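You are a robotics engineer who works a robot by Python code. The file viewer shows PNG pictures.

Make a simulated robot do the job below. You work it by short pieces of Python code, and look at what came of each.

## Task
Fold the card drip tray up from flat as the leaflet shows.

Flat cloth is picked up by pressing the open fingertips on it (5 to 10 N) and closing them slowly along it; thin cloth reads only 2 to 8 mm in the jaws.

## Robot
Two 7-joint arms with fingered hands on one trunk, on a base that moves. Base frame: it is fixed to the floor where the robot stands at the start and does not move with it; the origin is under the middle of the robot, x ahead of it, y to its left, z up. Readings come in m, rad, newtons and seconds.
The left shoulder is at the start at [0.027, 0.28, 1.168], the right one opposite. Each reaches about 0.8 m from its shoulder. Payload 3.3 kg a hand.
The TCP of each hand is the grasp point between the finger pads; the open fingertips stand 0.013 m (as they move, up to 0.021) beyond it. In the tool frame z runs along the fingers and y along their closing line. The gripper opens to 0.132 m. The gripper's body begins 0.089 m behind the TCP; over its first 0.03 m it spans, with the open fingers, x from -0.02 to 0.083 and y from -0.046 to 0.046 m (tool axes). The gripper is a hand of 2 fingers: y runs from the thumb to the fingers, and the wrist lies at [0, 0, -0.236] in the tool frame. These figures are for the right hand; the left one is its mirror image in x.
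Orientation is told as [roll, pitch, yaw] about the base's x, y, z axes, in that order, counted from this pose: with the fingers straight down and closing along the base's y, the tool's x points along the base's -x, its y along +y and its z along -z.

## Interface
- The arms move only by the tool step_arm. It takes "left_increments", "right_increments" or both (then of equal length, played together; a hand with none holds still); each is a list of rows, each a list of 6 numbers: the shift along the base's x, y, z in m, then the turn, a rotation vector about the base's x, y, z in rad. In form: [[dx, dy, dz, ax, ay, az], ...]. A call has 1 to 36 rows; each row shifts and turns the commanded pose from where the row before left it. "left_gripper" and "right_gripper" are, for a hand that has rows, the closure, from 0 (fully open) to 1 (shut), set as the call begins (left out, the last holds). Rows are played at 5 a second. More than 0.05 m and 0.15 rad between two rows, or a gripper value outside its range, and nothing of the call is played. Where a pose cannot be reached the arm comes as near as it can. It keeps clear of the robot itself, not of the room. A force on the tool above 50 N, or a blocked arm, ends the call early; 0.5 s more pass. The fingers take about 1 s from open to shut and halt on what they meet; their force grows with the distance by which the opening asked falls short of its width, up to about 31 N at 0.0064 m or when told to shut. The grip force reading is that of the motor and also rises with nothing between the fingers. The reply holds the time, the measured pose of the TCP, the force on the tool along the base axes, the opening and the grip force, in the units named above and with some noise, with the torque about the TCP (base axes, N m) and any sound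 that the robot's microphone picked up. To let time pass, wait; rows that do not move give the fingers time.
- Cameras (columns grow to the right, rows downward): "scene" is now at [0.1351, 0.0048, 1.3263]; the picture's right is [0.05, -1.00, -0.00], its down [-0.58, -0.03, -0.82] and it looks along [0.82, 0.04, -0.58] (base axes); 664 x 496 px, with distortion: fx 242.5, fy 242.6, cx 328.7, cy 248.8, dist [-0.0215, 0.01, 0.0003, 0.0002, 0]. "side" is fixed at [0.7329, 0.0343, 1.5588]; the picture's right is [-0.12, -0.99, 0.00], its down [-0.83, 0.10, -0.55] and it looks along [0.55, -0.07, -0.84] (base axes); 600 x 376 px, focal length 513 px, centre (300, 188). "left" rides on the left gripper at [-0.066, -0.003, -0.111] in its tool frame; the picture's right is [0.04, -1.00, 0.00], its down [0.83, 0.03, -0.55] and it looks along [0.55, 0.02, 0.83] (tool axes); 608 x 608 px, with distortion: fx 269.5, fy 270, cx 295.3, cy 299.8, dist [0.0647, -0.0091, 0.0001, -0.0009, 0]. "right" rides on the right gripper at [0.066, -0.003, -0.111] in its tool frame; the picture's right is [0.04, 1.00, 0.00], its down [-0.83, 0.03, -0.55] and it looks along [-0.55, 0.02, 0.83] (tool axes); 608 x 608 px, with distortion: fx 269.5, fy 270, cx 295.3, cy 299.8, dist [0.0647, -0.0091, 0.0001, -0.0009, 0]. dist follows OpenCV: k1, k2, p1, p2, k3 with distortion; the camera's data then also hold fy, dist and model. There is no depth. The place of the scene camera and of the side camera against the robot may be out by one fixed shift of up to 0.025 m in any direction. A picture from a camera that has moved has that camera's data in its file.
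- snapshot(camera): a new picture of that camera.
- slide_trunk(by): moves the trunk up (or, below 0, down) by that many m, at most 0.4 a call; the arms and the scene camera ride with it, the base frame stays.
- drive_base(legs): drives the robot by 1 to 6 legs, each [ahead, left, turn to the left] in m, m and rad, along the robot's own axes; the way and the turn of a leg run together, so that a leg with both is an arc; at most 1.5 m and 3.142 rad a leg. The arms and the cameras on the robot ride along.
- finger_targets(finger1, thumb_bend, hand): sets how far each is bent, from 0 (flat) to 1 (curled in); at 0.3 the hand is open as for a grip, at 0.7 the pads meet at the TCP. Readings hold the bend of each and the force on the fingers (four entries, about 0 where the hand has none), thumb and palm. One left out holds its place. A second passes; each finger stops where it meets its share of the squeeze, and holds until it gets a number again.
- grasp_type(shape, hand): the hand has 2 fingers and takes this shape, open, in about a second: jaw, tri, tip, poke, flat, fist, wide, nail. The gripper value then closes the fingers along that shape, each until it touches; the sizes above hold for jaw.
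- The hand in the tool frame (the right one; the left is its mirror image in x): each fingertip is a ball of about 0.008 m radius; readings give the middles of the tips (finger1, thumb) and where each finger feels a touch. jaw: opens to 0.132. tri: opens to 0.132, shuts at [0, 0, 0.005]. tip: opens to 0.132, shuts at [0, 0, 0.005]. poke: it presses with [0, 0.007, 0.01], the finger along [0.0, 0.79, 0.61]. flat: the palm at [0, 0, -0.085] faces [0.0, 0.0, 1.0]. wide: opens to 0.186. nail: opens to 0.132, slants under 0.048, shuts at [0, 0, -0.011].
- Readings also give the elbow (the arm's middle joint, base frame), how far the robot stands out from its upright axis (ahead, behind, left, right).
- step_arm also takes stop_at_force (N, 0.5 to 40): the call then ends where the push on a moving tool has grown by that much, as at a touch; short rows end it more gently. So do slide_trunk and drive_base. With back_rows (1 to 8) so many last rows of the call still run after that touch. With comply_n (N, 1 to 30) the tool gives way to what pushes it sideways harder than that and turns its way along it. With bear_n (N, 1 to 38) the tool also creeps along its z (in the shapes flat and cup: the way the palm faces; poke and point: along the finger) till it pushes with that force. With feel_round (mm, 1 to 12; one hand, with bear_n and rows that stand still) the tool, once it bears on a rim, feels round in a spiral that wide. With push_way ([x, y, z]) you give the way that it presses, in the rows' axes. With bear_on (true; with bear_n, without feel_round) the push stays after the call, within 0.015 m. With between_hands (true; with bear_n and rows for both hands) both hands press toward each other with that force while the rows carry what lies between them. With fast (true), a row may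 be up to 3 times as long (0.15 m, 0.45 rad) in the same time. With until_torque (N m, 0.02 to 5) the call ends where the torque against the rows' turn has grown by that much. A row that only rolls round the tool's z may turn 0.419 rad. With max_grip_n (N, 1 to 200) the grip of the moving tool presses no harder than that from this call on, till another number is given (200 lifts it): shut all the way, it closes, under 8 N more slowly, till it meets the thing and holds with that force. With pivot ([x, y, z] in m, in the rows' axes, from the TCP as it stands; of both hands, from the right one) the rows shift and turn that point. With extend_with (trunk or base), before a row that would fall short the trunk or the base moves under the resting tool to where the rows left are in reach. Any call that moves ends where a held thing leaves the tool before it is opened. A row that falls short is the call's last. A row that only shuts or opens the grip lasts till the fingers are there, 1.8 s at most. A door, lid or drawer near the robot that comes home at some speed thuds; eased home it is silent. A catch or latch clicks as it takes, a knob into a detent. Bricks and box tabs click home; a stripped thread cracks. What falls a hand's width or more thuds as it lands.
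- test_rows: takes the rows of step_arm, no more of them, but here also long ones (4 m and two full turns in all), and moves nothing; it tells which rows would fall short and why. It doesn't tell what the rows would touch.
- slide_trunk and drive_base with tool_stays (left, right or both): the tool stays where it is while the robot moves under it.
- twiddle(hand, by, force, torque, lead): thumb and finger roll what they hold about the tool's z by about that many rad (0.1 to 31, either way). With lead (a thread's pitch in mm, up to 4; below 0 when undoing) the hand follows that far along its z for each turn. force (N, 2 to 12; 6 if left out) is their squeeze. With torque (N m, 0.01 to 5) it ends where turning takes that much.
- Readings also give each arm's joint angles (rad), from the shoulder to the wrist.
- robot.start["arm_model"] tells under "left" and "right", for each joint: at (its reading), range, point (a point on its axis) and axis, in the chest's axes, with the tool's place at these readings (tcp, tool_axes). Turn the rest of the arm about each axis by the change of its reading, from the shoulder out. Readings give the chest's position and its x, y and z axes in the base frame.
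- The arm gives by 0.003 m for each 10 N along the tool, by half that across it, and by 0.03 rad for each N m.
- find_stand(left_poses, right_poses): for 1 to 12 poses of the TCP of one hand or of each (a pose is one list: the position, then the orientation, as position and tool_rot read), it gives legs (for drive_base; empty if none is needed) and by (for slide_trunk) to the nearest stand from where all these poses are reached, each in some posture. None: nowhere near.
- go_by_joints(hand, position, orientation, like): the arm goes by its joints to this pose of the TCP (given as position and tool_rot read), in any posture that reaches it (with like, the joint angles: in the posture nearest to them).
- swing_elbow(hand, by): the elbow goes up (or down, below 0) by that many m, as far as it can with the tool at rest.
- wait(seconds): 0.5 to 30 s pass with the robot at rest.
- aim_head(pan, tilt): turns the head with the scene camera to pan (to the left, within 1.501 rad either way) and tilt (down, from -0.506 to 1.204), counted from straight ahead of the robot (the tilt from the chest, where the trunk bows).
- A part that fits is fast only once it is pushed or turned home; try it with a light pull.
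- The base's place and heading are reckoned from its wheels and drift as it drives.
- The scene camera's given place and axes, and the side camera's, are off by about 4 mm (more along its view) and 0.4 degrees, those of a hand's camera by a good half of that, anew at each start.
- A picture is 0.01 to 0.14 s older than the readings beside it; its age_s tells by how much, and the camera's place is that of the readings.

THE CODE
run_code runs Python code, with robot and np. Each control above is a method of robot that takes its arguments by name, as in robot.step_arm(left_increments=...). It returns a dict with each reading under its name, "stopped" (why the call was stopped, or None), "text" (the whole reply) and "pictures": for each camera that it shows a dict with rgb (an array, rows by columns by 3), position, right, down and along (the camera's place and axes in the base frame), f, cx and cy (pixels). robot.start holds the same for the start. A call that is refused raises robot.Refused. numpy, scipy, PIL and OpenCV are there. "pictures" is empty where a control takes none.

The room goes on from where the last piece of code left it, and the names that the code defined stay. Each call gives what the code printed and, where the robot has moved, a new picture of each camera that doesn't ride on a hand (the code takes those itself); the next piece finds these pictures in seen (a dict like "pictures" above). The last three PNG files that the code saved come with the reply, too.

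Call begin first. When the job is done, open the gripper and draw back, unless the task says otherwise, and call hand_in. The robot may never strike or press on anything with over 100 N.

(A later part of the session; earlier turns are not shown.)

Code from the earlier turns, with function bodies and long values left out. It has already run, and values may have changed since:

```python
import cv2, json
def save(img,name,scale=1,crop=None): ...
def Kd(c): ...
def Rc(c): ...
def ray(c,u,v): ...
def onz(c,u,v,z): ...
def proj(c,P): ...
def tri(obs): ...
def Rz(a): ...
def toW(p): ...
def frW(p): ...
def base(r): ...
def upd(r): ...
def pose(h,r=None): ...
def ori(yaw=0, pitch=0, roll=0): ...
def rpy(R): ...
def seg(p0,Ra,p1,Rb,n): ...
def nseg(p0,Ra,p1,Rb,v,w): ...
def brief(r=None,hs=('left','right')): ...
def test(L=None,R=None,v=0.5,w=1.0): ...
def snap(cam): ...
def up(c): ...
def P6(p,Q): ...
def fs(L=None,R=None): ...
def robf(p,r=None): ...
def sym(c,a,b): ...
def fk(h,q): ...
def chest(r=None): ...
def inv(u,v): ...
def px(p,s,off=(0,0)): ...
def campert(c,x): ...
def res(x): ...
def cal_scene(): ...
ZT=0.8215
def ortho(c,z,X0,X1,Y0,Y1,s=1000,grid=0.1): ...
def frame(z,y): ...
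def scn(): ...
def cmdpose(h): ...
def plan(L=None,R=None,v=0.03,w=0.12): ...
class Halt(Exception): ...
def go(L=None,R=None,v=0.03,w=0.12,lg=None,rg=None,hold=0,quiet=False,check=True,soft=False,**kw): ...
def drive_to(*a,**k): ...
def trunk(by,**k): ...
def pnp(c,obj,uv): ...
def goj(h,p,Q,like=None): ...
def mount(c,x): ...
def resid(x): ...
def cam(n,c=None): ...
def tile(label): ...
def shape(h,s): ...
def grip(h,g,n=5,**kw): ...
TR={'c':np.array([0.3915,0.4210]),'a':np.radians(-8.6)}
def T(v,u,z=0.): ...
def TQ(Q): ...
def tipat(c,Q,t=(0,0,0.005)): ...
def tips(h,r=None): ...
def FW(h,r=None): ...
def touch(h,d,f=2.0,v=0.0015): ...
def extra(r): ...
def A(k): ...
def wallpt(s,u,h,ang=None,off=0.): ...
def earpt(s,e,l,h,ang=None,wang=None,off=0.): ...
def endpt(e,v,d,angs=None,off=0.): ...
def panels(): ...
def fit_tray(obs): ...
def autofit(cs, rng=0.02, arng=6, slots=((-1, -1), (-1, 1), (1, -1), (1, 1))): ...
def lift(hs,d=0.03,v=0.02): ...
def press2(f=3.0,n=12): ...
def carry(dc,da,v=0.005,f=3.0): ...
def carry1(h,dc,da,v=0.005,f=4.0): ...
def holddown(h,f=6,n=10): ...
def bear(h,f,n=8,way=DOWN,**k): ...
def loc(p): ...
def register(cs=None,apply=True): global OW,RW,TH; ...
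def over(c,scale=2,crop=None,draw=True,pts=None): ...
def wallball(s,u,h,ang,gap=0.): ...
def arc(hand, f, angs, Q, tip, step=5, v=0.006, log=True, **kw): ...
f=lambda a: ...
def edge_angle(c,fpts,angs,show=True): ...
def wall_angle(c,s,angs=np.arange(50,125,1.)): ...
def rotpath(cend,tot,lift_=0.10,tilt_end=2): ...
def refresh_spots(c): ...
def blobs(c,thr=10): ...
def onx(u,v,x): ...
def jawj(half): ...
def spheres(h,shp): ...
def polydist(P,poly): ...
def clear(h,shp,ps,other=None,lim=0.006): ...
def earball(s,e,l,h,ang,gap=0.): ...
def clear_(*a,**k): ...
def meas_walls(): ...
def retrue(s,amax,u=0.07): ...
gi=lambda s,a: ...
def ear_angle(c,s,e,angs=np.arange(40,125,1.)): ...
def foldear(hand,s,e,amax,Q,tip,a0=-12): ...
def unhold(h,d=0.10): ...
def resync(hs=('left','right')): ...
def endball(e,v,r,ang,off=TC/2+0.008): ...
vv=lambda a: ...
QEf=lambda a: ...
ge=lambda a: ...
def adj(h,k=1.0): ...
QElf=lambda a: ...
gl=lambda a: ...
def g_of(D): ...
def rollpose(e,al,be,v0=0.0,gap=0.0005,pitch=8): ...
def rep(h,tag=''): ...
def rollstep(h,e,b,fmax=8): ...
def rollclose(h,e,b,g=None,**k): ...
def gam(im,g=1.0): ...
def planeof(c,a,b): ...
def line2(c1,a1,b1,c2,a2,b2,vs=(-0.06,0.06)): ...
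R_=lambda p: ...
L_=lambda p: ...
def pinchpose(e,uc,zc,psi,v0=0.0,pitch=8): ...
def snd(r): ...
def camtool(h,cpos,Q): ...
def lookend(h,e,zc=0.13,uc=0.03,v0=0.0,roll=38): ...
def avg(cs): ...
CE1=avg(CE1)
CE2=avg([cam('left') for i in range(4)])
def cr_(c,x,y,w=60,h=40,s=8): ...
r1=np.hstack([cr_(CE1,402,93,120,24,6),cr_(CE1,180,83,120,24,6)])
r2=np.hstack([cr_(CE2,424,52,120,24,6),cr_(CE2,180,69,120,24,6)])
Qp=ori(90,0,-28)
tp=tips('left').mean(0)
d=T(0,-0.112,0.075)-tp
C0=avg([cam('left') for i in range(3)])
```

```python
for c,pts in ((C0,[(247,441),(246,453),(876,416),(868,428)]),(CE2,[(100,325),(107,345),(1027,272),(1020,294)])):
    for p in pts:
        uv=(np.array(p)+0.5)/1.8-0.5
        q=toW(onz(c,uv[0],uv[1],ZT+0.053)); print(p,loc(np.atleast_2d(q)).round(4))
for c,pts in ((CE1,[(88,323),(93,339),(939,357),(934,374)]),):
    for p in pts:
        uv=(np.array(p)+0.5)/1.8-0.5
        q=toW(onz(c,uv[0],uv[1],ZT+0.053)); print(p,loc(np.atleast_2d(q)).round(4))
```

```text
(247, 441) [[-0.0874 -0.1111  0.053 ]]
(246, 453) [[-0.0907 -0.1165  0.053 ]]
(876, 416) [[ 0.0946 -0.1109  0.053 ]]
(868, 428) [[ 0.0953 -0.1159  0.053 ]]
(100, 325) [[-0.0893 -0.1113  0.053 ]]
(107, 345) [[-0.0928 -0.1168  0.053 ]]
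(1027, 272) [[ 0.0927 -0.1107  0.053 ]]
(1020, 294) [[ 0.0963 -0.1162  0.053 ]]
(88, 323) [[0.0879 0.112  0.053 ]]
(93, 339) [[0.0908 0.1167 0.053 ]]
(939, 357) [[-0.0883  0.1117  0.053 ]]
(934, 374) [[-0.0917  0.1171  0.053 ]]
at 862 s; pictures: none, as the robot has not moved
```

```python
tp=loc(tips('left')).mean(0)
r=go(L=(cmdpose('left')[0]+[0.006,-0.113-tp[1],-0.005],None),v=0.002,hold=3,quiet=True); print(loc(tips('left')).round(4))
r=touch('left',[0,0,-0.018],f=3,v=0.001); rep('left')
for i in range(4):
    r=go(L=(cmdpose('left')[0]+[0,0,-0.0007],None),v=0.0007,hold=3,quiet=True,check=False,soft=True); rep('left',i)
    if FW('left')[2]>8: break
C1=avg([cam('left') for i in range(3)]); save(over(C1,1.8,draw=False),'l.png')
```

```text
[[-0.0431 -0.1149  0.071 ]
 [ 0.0441 -0.1133  0.0729]]
  >> stopped in row 14 (left hand): force
 touch left tips [[0.0049 0.2327 0.8852]
 [0.093  0.2346 0.8851]] F [-0.2  0.6  2.3]
 F [-0.2  0.6  2.3] ff [1.7, 0.0] op 0.0724 tips [[-0.1138, 0.0637], [-0.1121, 0.0636]] | other [-0.5 -0.7 -0.2] []
0 F [0.7 1.2 2.2] ff [2.3, 0.1] op 0.072 tips [[-0.1144, 0.0634], [-0.1127, 0.0633]] | other [-0.2 -0.6  0.3] []
1 F [ 0.2 -0.3  1.2] ff [1.9, 0.1] op 0.0715 tips [[-0.115, 0.0625], [-0.1136, 0.0622]] | other [ 0.5  0.7 -0.1] []
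2 F [1.2 0.9 4.4] ff [3.8, 0.2] op 0.0715 tips [[-0.1153, 0.0622], [-0.1137, 0.0621]] | other [ 0.1 -0.4  0.5] []
3 F [2.  0.  5.8] ff [4.8, 1.0] op 0.0732 tips [[-0.115, 0.0623], [-0.1148, 0.0617]] | other [-0.5 -0.2 -0.5] []
at 871 s; pictures: scene, side, l.png
```

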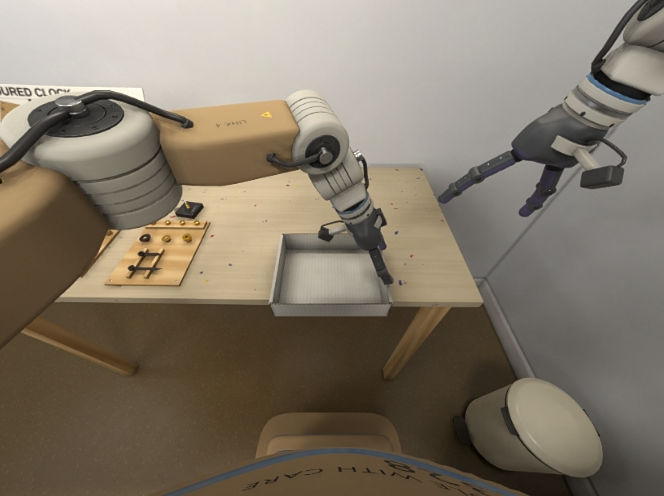

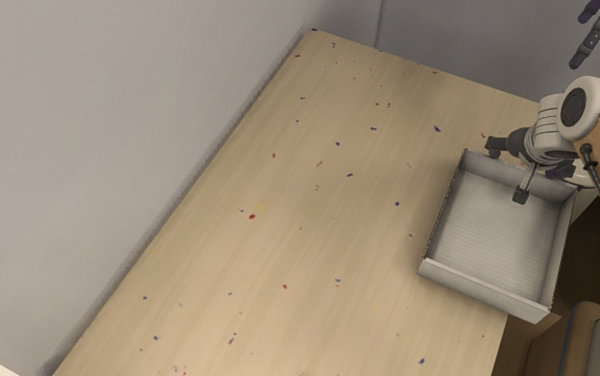

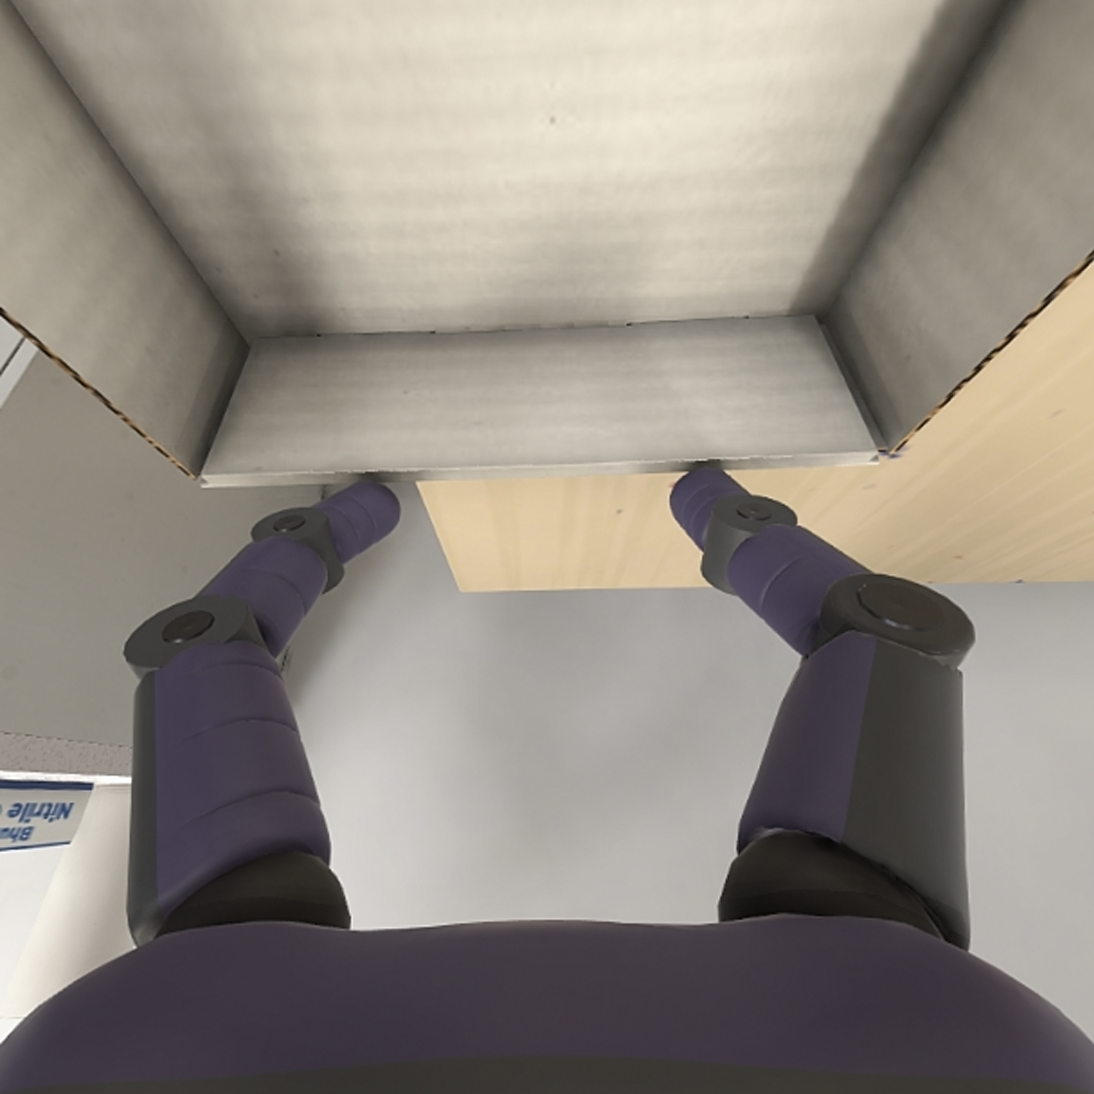

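```python
r=go(L=[(cmdpose('left')[0]+[0,0,0.007],None),(cmdpose('left')[0]+[0.002,0.0045,0.007],None)],v=0.002,hold=3,quiet=True,check=False,soft=True); rep('left')
r=touch('left',[0,0,-0.012],f=3,v=0.001); rep('left')
for i in range(6):
    r=go(L=(cmdpose('left')[0]+[0,0.0002,-0.0007],None),v=0.0008,hold=3,quiet=True,check=False,soft=True); rep('left',i)
    if FW('left')[2]>8: break
C2=avg([cam('left') for i in range(3)]); save(over(C2,1.8,draw=False),'l.png')
a=over(C1,4,crop=(120,160,500,280),draw=False); b=over(C2,4,crop=(120,160,500,280),draw=False)
save(np.vstack([a[::-1,::-1],b[::-1,::-1]]),'cmp.png')
```

```text
F [ 0.5 -0.7  0.8] ff [0.1, 0.0] op 0.0723 tips [[-0.1106, 0.0662], [-0.1112, 0.0654]] | other [-0.4  0.2  0.9] []
  >> heard: click, click | stopped in row 8 (left hand): force
 touch left tips [[0.0063 0.2377 0.8842]
 [0.0964 0.2392 0.8834]] F [-0.6  1.3  2.3]
 F [-0.6  1.3  2.3] ff [2.6, 0.0] op 0.0741 tips [[-0.1087, 0.0627], [-0.1076, 0.0619]] | other [-0.3 -0.1  0. ] ['heard: click, click']
0 F [-0.4  1.7  2.4] ff [2.0, 0.0] op 0.0737 tips [[-0.1088, 0.0619], [-0.1074, 0.0622]] | other [ 0.6  0.3 -0.7] []
1 F [-0.2 -0.1  2.9] ff [0.3, 1.8] op 0.0729 tips [[-0.1078, 0.062], [-0.1064, 0.061]] | other [-0.1 -0.3  0.1] []
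2 F [0.8 1.7 5.1] ff [4.8, 0.1] op 0.0716 tips [[-0.1076, 0.0621], [-0.1069, 0.0611]] | other [ 0.4 -0.6 -0.1] []
3 F [0.8 1.  4.7] ff [4.8, 0.8] op 0.0723 tips [[-0.1092, 0.0627], [-0.1083, 0.0622]] | other [-0.2  1.  -0.4] []
4 F [1.4 1.4 5.5] ff [5.0, 0.6] op 0.0724 tips [[-0.1091, 0.0624], [-0.1083, 0.0619]] | other [0.9 0.  0.1] []
5 F [0.7 1.1 6.1] ff [6.2, 0.0] op 0.0731 tips [[-0.1067, 0.0606], [-0.1064, 0.0611]] | other [0.9 0.8 0.3] []
at 882 s; pictures: scene, side, l.png, cmp.png
```

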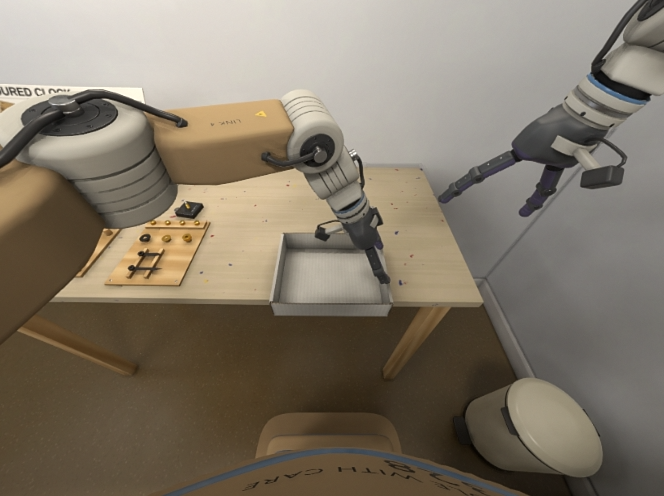

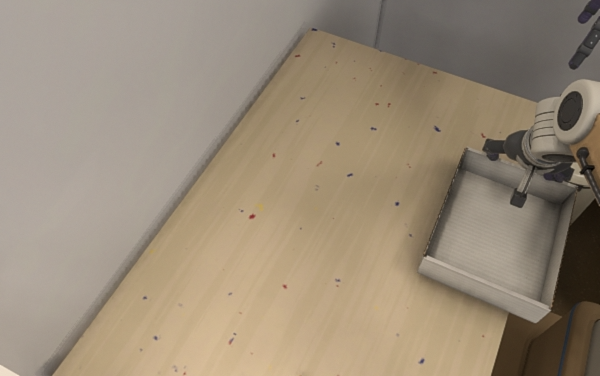

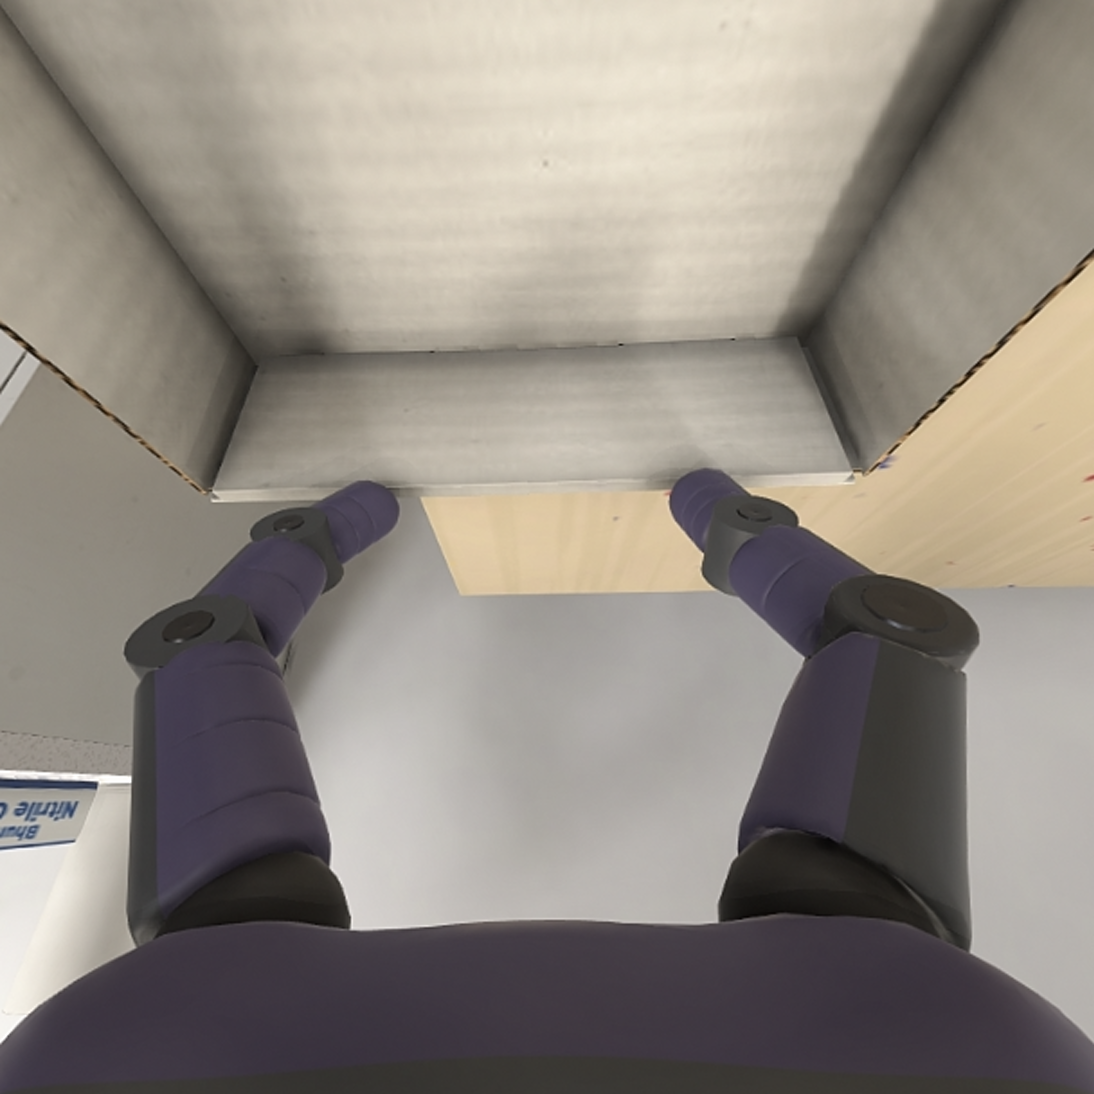

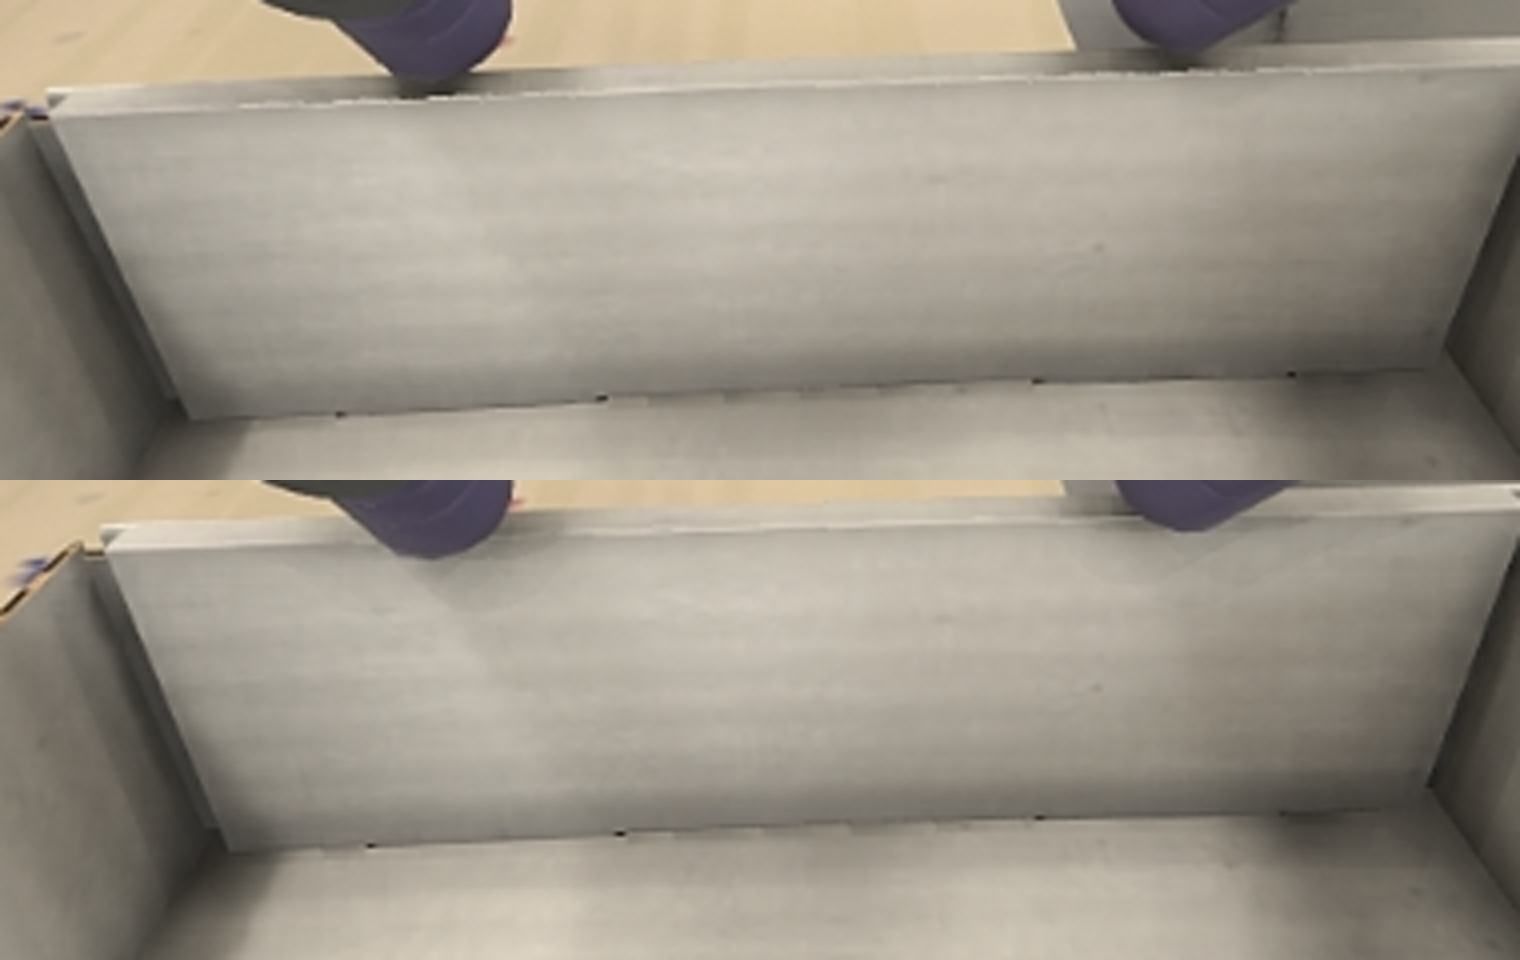

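```python
r=go(L=(cmdpose('left')[0]+[0,0,0.012],None),v=0.001,hold=3,quiet=True,check=False,soft=True); rep('left')
r=go(L=(cmdpose('left')[0]+[0,0,0.03],None),v=0.01,hold=1,quiet=True); 
ps=lookend('left',-1)
go(L=ps,lg=0.0,v=0.01,stop_at_force=3,hold=3)
CE2b=avg([cam('left') for i in range(4)])
a=over(CE2,3,crop=(0,30,608,220),draw=False); b=over(CE2b,3,crop=(0,30,608,220),draw=False)
save(np.vstack([a[::-1,::-1],b[::-1,::-1]]),'cmp.png')
```

```text
F [-0.7  0.9 -0.8] ff [0.0, 0.0] op 0.0727 tips [[-0.1071, 0.0708], [-0.1076, 0.0708]] | other [0.  0.1 0.2] []
 l p[0.0414 0.1937 0.9042] z[ 0.   -0.61 -0.79] y[-1.  0. -0.] F[-0.1  0.7  0. ] op0.132 gf0.1 ff[0.0, 0.0, 0.0, 0.1] el[-0.07  0.56  1.16]
 t 889.4 stopped None {}
at 889 s; pictures: scene, side, cmp.png
```

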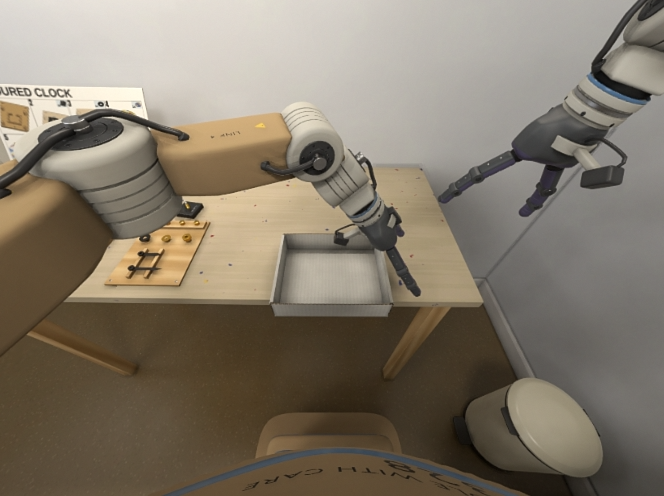

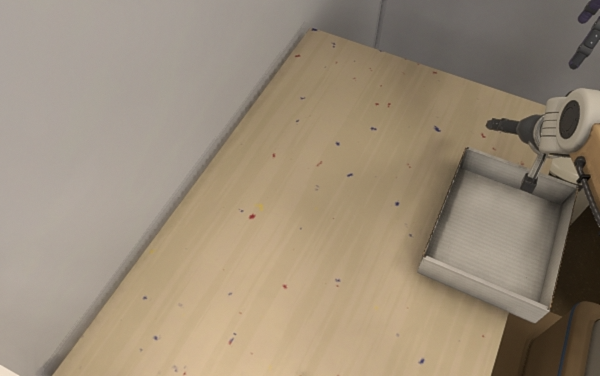

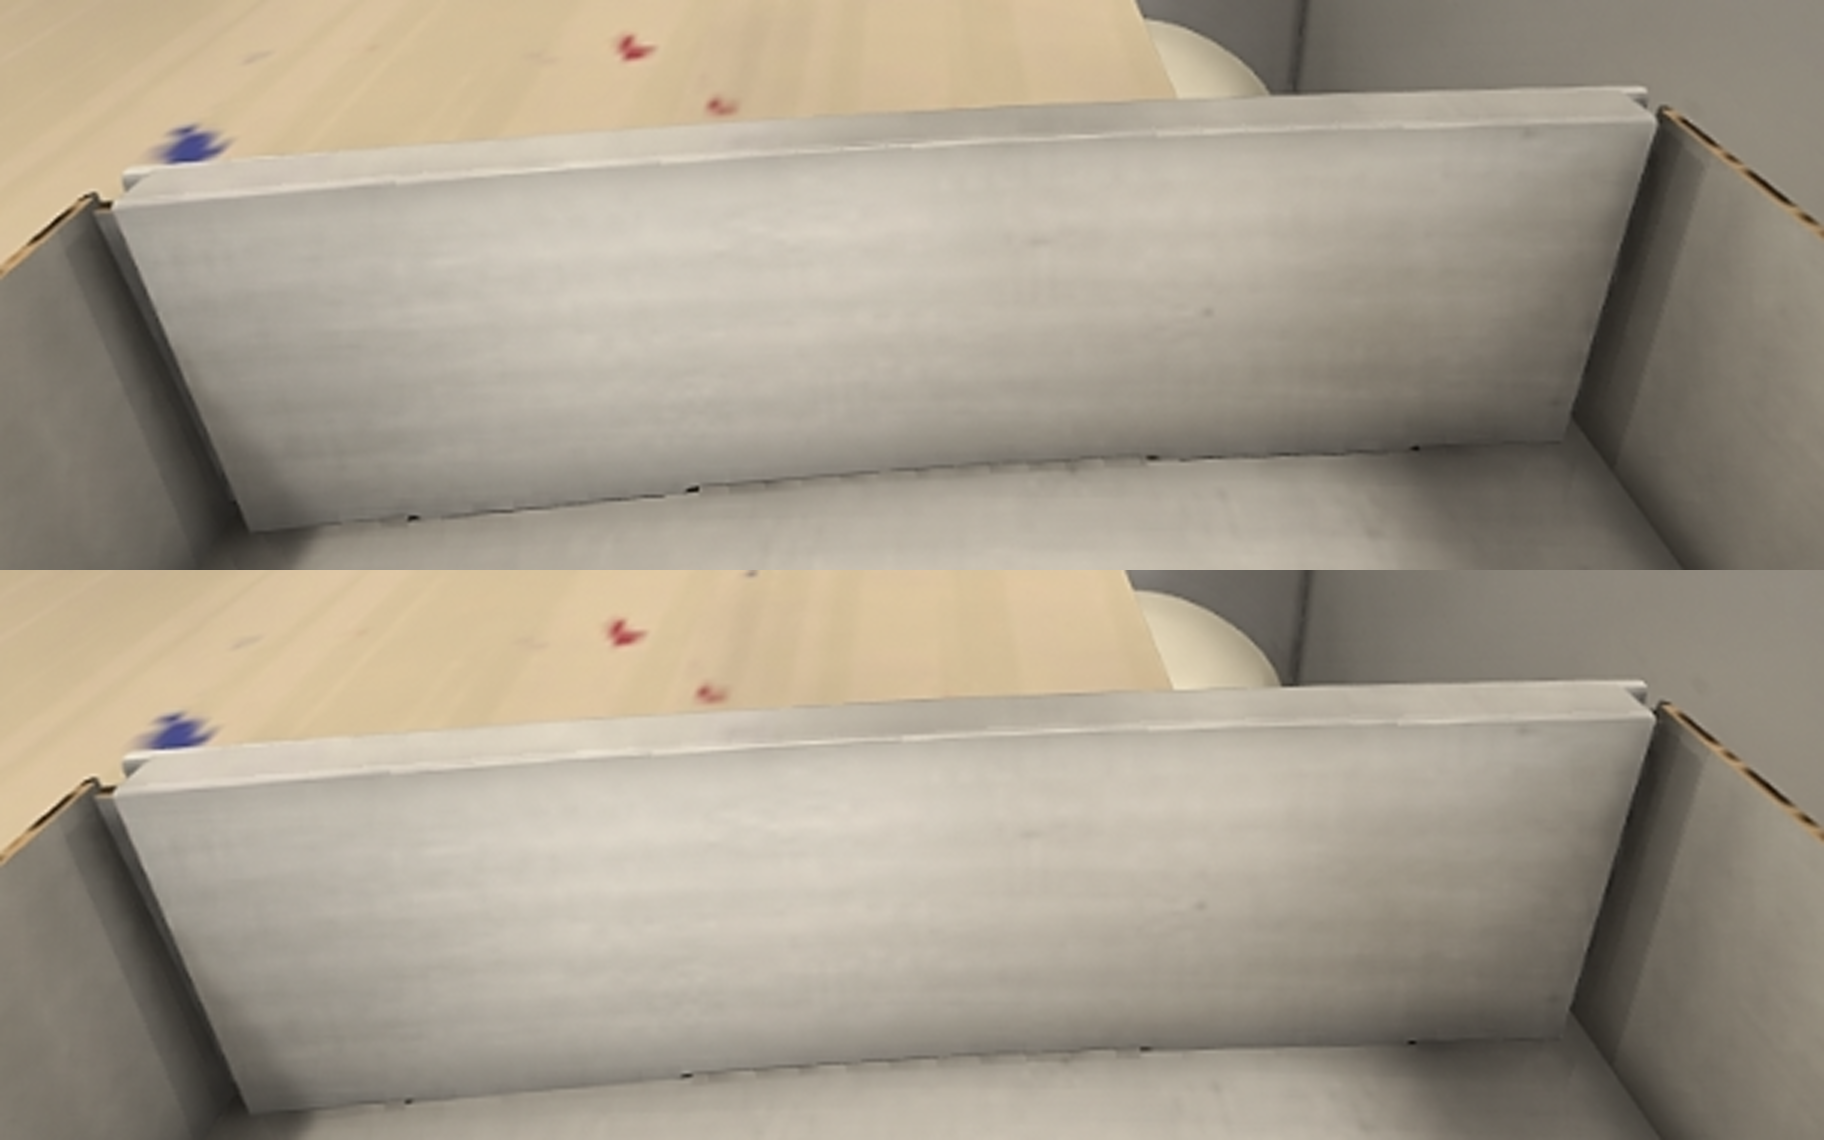

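```python
def rimfit(c,pts,z=0.053):
    return np.array([toW(onz(c,u,v,ZT+z)) for u,v in pts])
# inner top corners of the right flap in the last picture
P_=rimfit(CE2b,[((1824-1-115)/3,30+(1140-1-795)/3),((1824-1-1655)/3,30+(1140-1-712)/3)]); print(loc(P_).round(4))
P0_=rimfit(CE2,[((1824-1-113)/3,30+(570-1-205)/3),((1824-1-1655)/3,30+(570-1-118)/3)]); print(loc(P0_).round(4))
d0=P0_[0]-P0_[1]; d1=P_[0]-P_[1]; da=np.arctan2(d1[1],d1[0])-np.arctan2(d0[1],d0[0]); print('dyaw',np.degrees(da))
mid=T(0,-0.111)+(P_.mean(0)-P0_.mean(0)); TR['a']+=da; TR['c']=(mid-Rz(TR['a'])@[0,-0.111,0])[:2]; print(TR)
def pressrim(h,e,u=0.1095,F=5):
    k=h[0].upper(); Qp=TQ(ori(90,0,e*28))
    resync((h,))
    go(**{k:tipat(T(0,e*u,0.095),Qp),h[0]+'g':0.45},v=0.012,hold=3,quiet=True)
    go(**{k:tipat(T(0,e*u,0.072),Qp)},v=0.005,hold=3,quiet=True,stop_at_force=3)
    for i in range(2):
        d=T(0,e*u,0.070)-tips(h).mean(0)
        go(**{k:(cmdpose(h)[0]+d,None)},v=0.002,hold=3,quiet=True)
    rep(h,'above')
    r=touch(h,[0,0,-0.014],f=3,v=0.001); rep(h)
    for i in range(5):
        r=go(**{k:(cmdpose(h)[0]+[0,0,-0.0007],None)},v=0.0008,hold=3,quiet=True,check=False,soft=True); rep(h,i)
        if FW(h)[2]>F: break
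    c=avg([cam(h) for i in range(2)])
    go(**{k:(cmdpose(h)[0]+[0,0,0.012],None)},v=0.001,hold=3,quiet=True,check=False,soft=True); rep(h,'off')
    go(**{k:(cmdpose(h)[0]+[0,0,0.03],None)},v=0.01,hold=1,quiet=True)
    return c
c=pressrim('left',-1); save(over(c,1.5,draw=False),'l.png')
```

```text
[[ 0.0914 -0.1127  0.053 ]
 [-0.0919 -0.1131  0.053 ]]
[[ 0.0928 -0.1109  0.053 ]
 [-0.0891 -0.1113  0.053 ]]
dyaw 0.001454908213958996
{'c': array([0.0441, 0.3448]), 'a': np.float64(0.003516051442636554)}
above F [ 0.3 -0.3 -0.1] ff [0.1, 0.1] op 0.0742 tips [[-0.1097, 0.0712], [-0.1098, 0.0713]] | other [ 0.   0.  -0.2] []
  >> stopped in row 12 (left hand): force
 touch left tips [[-0.003   0.2357  0.8839]
 [ 0.0881  0.2364  0.8835]] F [-0.2  0.5  1. ]
 F [-0.2  0.5  1. ] ff [1.4, 0.0] op 0.0746 tips [[-0.1089, 0.0624], [-0.1085, 0.062]] | other [-0.4 -0.1 -0.1] []
0 F [-0.6  0.5  1. ] ff [0.8, 0.0] op 0.0742 tips [[-0.1093, 0.0625], [-0.1086, 0.0619]] | other [ 0.1  0.3 -0.2] []
1 F [-0.4 -0.1  0.7] ff [0.9, 0.1] op 0.0734 tips [[-0.1094, 0.0624], [-0.1086, 0.0618]] | other [-0.3 -0.2  0.3] []
2 F [0.2 1.2 3.8] ff [4.0, 0.0] op 0.0719 tips [[-0.1094, 0.0624], [-0.1087, 0.0618]] | other [ 0.1 -0.2 -0.1] []
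3 F [0.4 1.4 4.1] ff [3.7, 0.3] op 0.0719 tips [[-0.1095, 0.0626], [-0.1085, 0.0621]] | other [-0.6 -0.7  0.5] []
  !! off left [-0.0014 -0.0003  0.0039] 0.003
4 F [1.4 1.7 6.3] ff [5.7, 0.3] op 0.0725 tips [[-0.1096, 0.0631], [-0.1092, 0.0616]] | other [ 0.2 -0.8 -1. ] []
off F [-0.5 -1.6 -0.3] ff [0.0, 0.0] op 0.0735 tips [[-0.1108, 0.0698], [-0.1102, 0.07]] | other [-0.4  0.4 -0.3] []
at 908 s; pictures: scene, side, l.png
```

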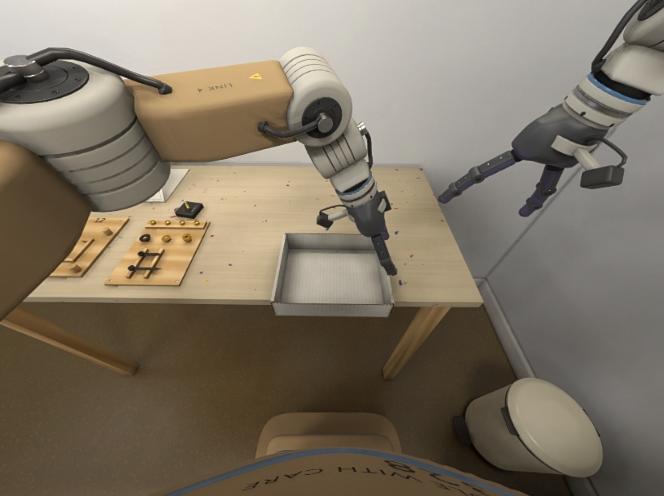

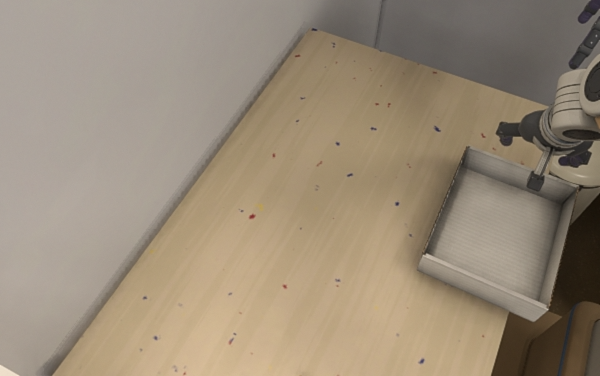

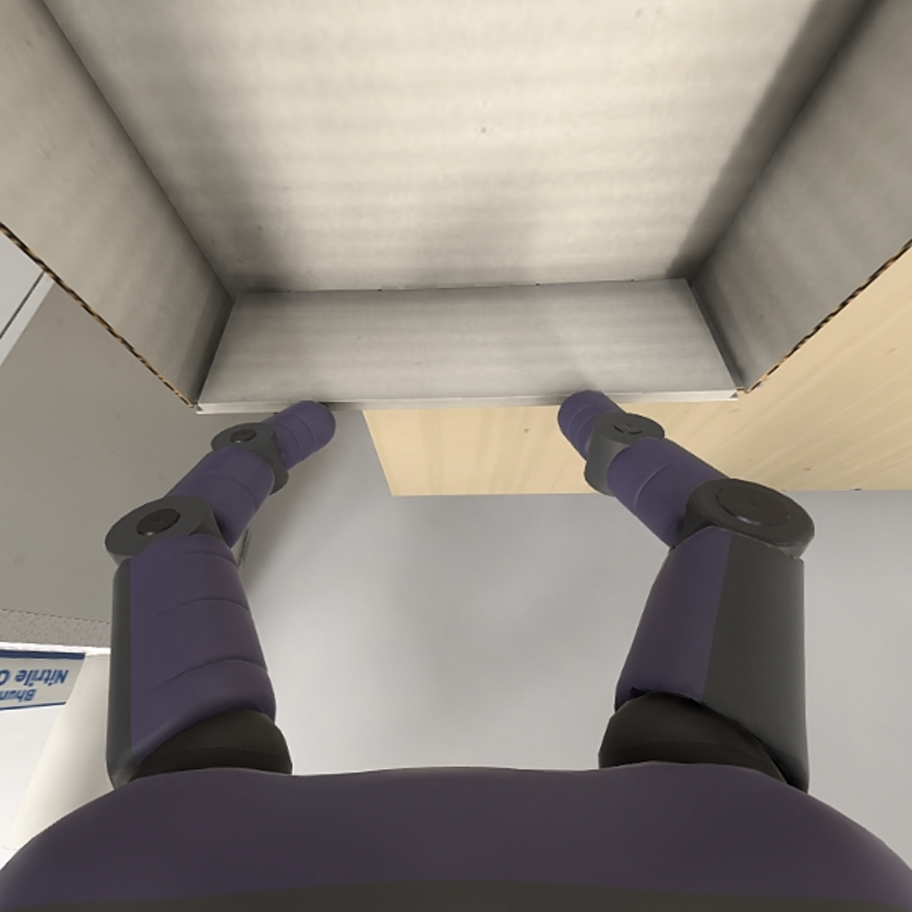

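```python
resync(('left','right'))
go(L=[(cmdpose('left')[0]+[0,0,0.06],None),(T(0,0.1,0.2),ori(30,5,-20)),(np.array([0.05,0.62,1.05]),ori(0,10,-10))],v=0.03,w=0.12,quiet=True)
ps=lookend('right',1)
go(R=[(T(0,-0.1,0.19),ori(30,5,20)),(ps[0]+[0,0,0.06],ps[1])],rg=0.0,v=0.03,w=0.12,quiet=True)
go(R=ps,v=0.015,stop_at_force=3,hold=3,quiet=True)
CE1b=avg([cam('right') for i in range(4)])
a=over(CE1,3,crop=(0,40,608,230),draw=False); b=over(CE1b,3,crop=(0,40,608,230),draw=False)
save(np.vstack([a,b]),'cmp.png')
```

```text
at 921 s; pictures: scene, side, cmp.png
```

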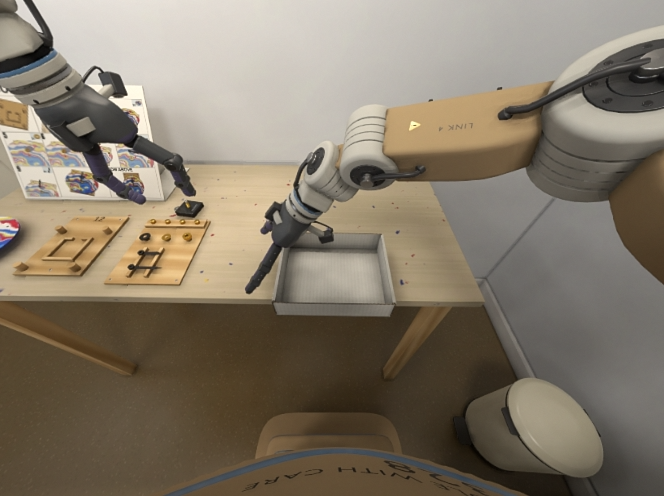

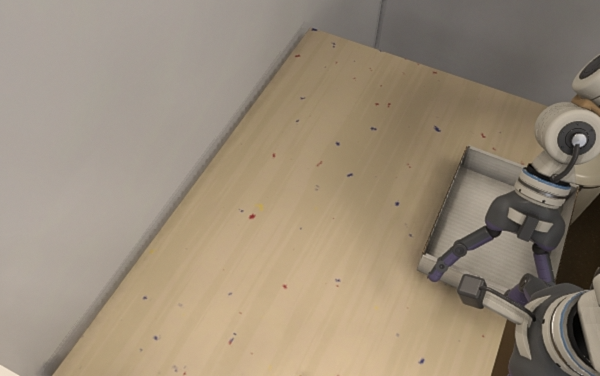

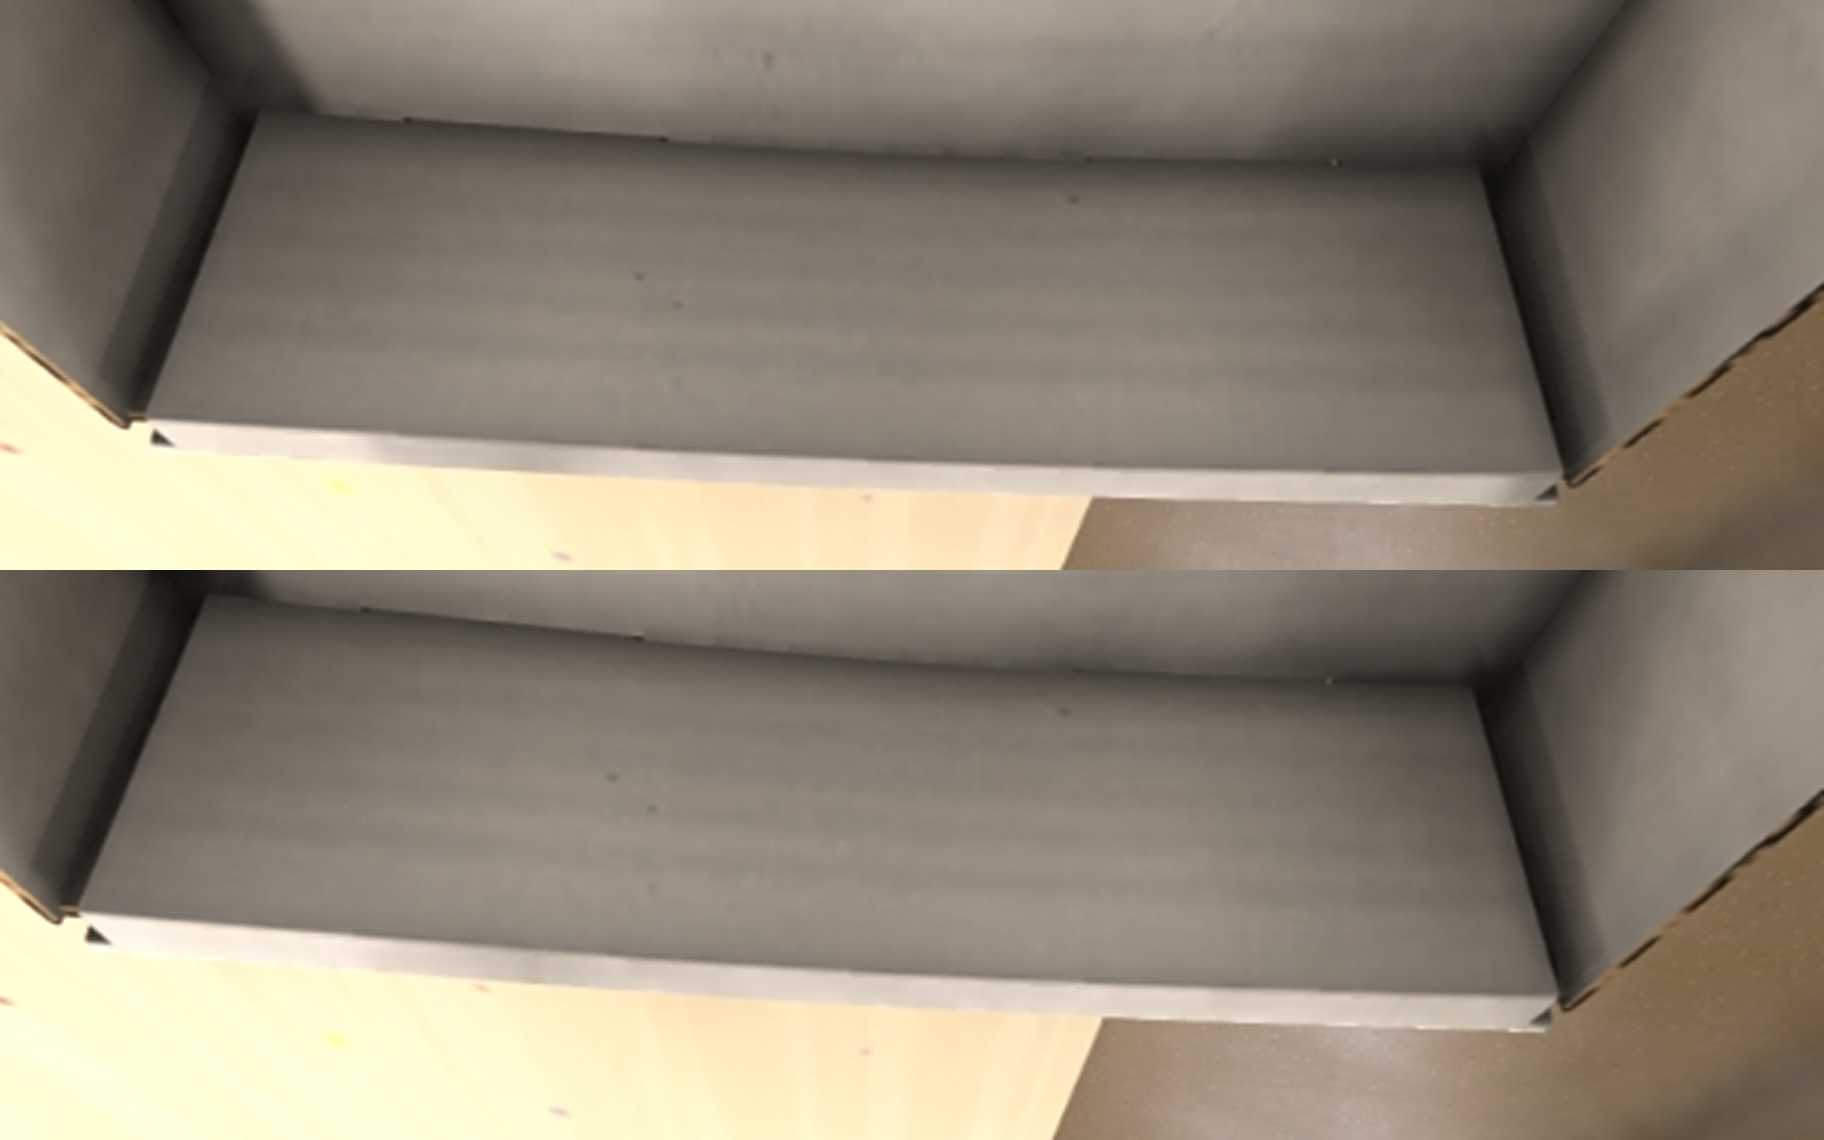

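```python
P_=rimfit(CE1b,[(27.0,153.7),(518.7,181.3)]); P0_=rimfit(CE1,[(48.3,179.7),(519.7,197.3)])
print(loc(P_).round(4),loc(P0_).round(4))
d1=P_[0]-P_[1]; TR['a']=np.arctan2(d1[1],d1[0]); TR['c']=(P_.mean(0)-Rz(TR['a'])@[0,0.1115,0])[:2]; print(TR,np.degrees(TR['a']))
c=pressrim('right',1,u=0.110); save(over(c,1.5,draw=False),'r.png')
```

```text
[[ 0.0944  0.11    0.053 ]
 [-0.0836  0.112   0.053 ]] [[ 0.0903  0.114   0.053 ]
 [-0.0852  0.1131  0.053 ]]
{'c': array([0.0482, 0.3443]), 'a': np.float64(-0.007689651101061192)} -0.44058455401893276
above F [-0.1  0.8 -0.3] ff [0.0, 0.0] op 0.0734 tips [[0.1106, 0.0688], [0.1106, 0.0693]] | other [-0.3 -0.2  0.5] []
  >> stopped in row 8 (right hand): force
 touch right tips [[0.0049 0.4572 0.8855]
 [0.0949 0.4564 0.8864]] F [-0.1 -0.6 -0.1]
 F [-0.1 -0.6 -0.1] ff [0.0, 0.0] op 0.0737 tips [[0.1126, 0.064], [0.1124, 0.0649]] | other [-0.2 -0.6 -0.6] []
0 F [ 0.5 -0.   1.3] ff [1.0, 0.1] op 0.0735 tips [[0.1112, 0.0637], [0.111, 0.0644]] | other [ 0.1 -0.2 -0.3] []
1 F [ 0.5 -1.1  1.2] ff [2.2, 0.0] op 0.0736 tips [[0.1107, 0.0616], [0.1106, 0.0621]] | other [-0.2  0.8  0.4] []
2 F [ 0.7 -1.6  3. ] ff [4.0, 0.1] op 0.0731 tips [[0.1108, 0.0614], [0.1108, 0.0617]] | other [-0.   0.9  0.2] []
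3 F [ 0.6 -0.5  5.6] ff [5.5, 0.0] op 0.0731 tips [[0.1109, 0.0616], [0.1106, 0.0617]] | other [-0.5  0.5 -0.2] []
off F [ 0.3 -0.1  0. ] ff [0.0, 0.0] op 0.0746 tips [[0.1114, 0.0707], [0.1115, 0.0718]] | other [ 0.4 -0.2  0. ] []
at 938 s; pictures: scene, side, r.png
```

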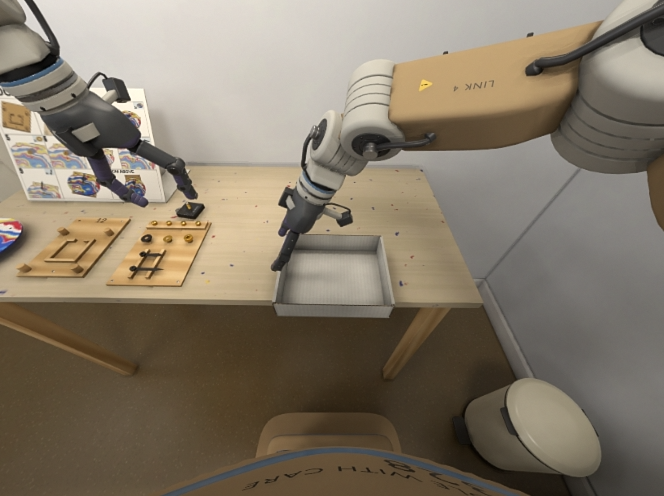

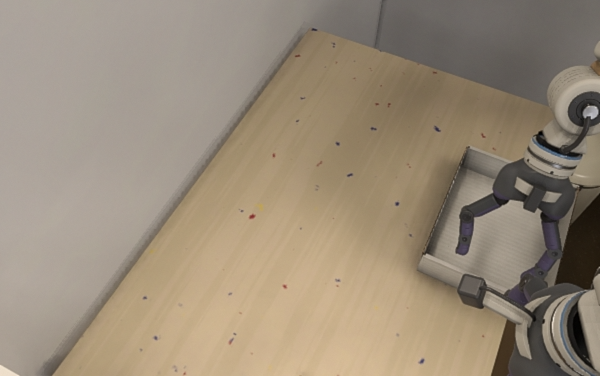

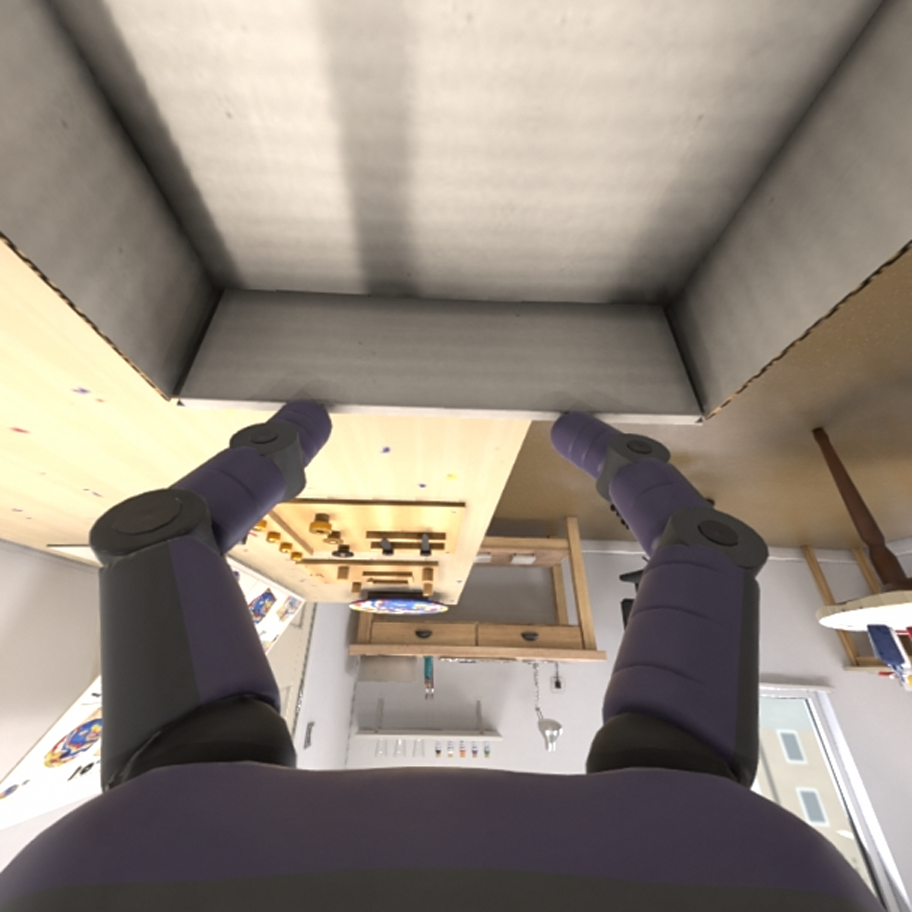

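```python
resync(('left','right'))
go(R=[(cmdpose('right')[0]+[0,0,0.05],None),(T(0,-0.03,0.17),ori(20,10,10))],rg=0.15,v=0.025,w=0.12,quiet=True)
for pit,rol in ((20,0),(12,0),(15,5)):
    Q=ori(0,pit,rol)
    print(pit,rol); test(R=[tipat(T(-0.125,0,0.12),Q),tipat(T(-0.125,0,0.02),Q),tipat(np.array([0.28,0.40,ZT+0.02]),ori(0,30,rol))],v=0.04,w=0.12)
```

```text
20 0
right hand would fall short: row 6, 7, 12, 13, 14, 15, 16, 17 (row 6: the arm would meet the robot's body; short by 0.03 m and 0.0 rad; no clear posture reaches the last pose from here; it does with the base 0.071 m ahead and 0.071 to the left; with extend_with the robot looks for a place from which the rows are in reach)
right fingertips at the last pose, as now bent (base frame): [[1.107, -0.065, 0.843], [1.214, -0.137, 0.844]]
12 0
right hand would fall short: row 11, 12, 13, 14, 15, 16 (row 11: the arm would meet the robot's body; short by 0.03 m and 0.017 rad; no clear posture reaches the last pose from here; it does with the base 0.141 m ahead and 0.141 to the left; with extend_with the robot looks for a place from which the rows are in reach)
right fingertips at the last pose, as now bent (base frame): [[1.107, -0.065, 0.842], [1.214, -0.137, 0.843]]
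15 5
right hand would fall short: row 12, 13, 14, 15, 16 (row 12: the arm would meet the robot's body; short by 0.01 m and 0.0 rad; no clear posture reaches the last pose from here; it does with the base 0.071 m ahead and 0.071 to the left; with extend_with the robot looks for a place from which the rows are in reach)
right fingertips at the last pose, as now bent (base frame): [[1.106, -0.065, 0.848], [1.213, -0.137, 0.838]]
at 942 s; pictures: scene, side
```

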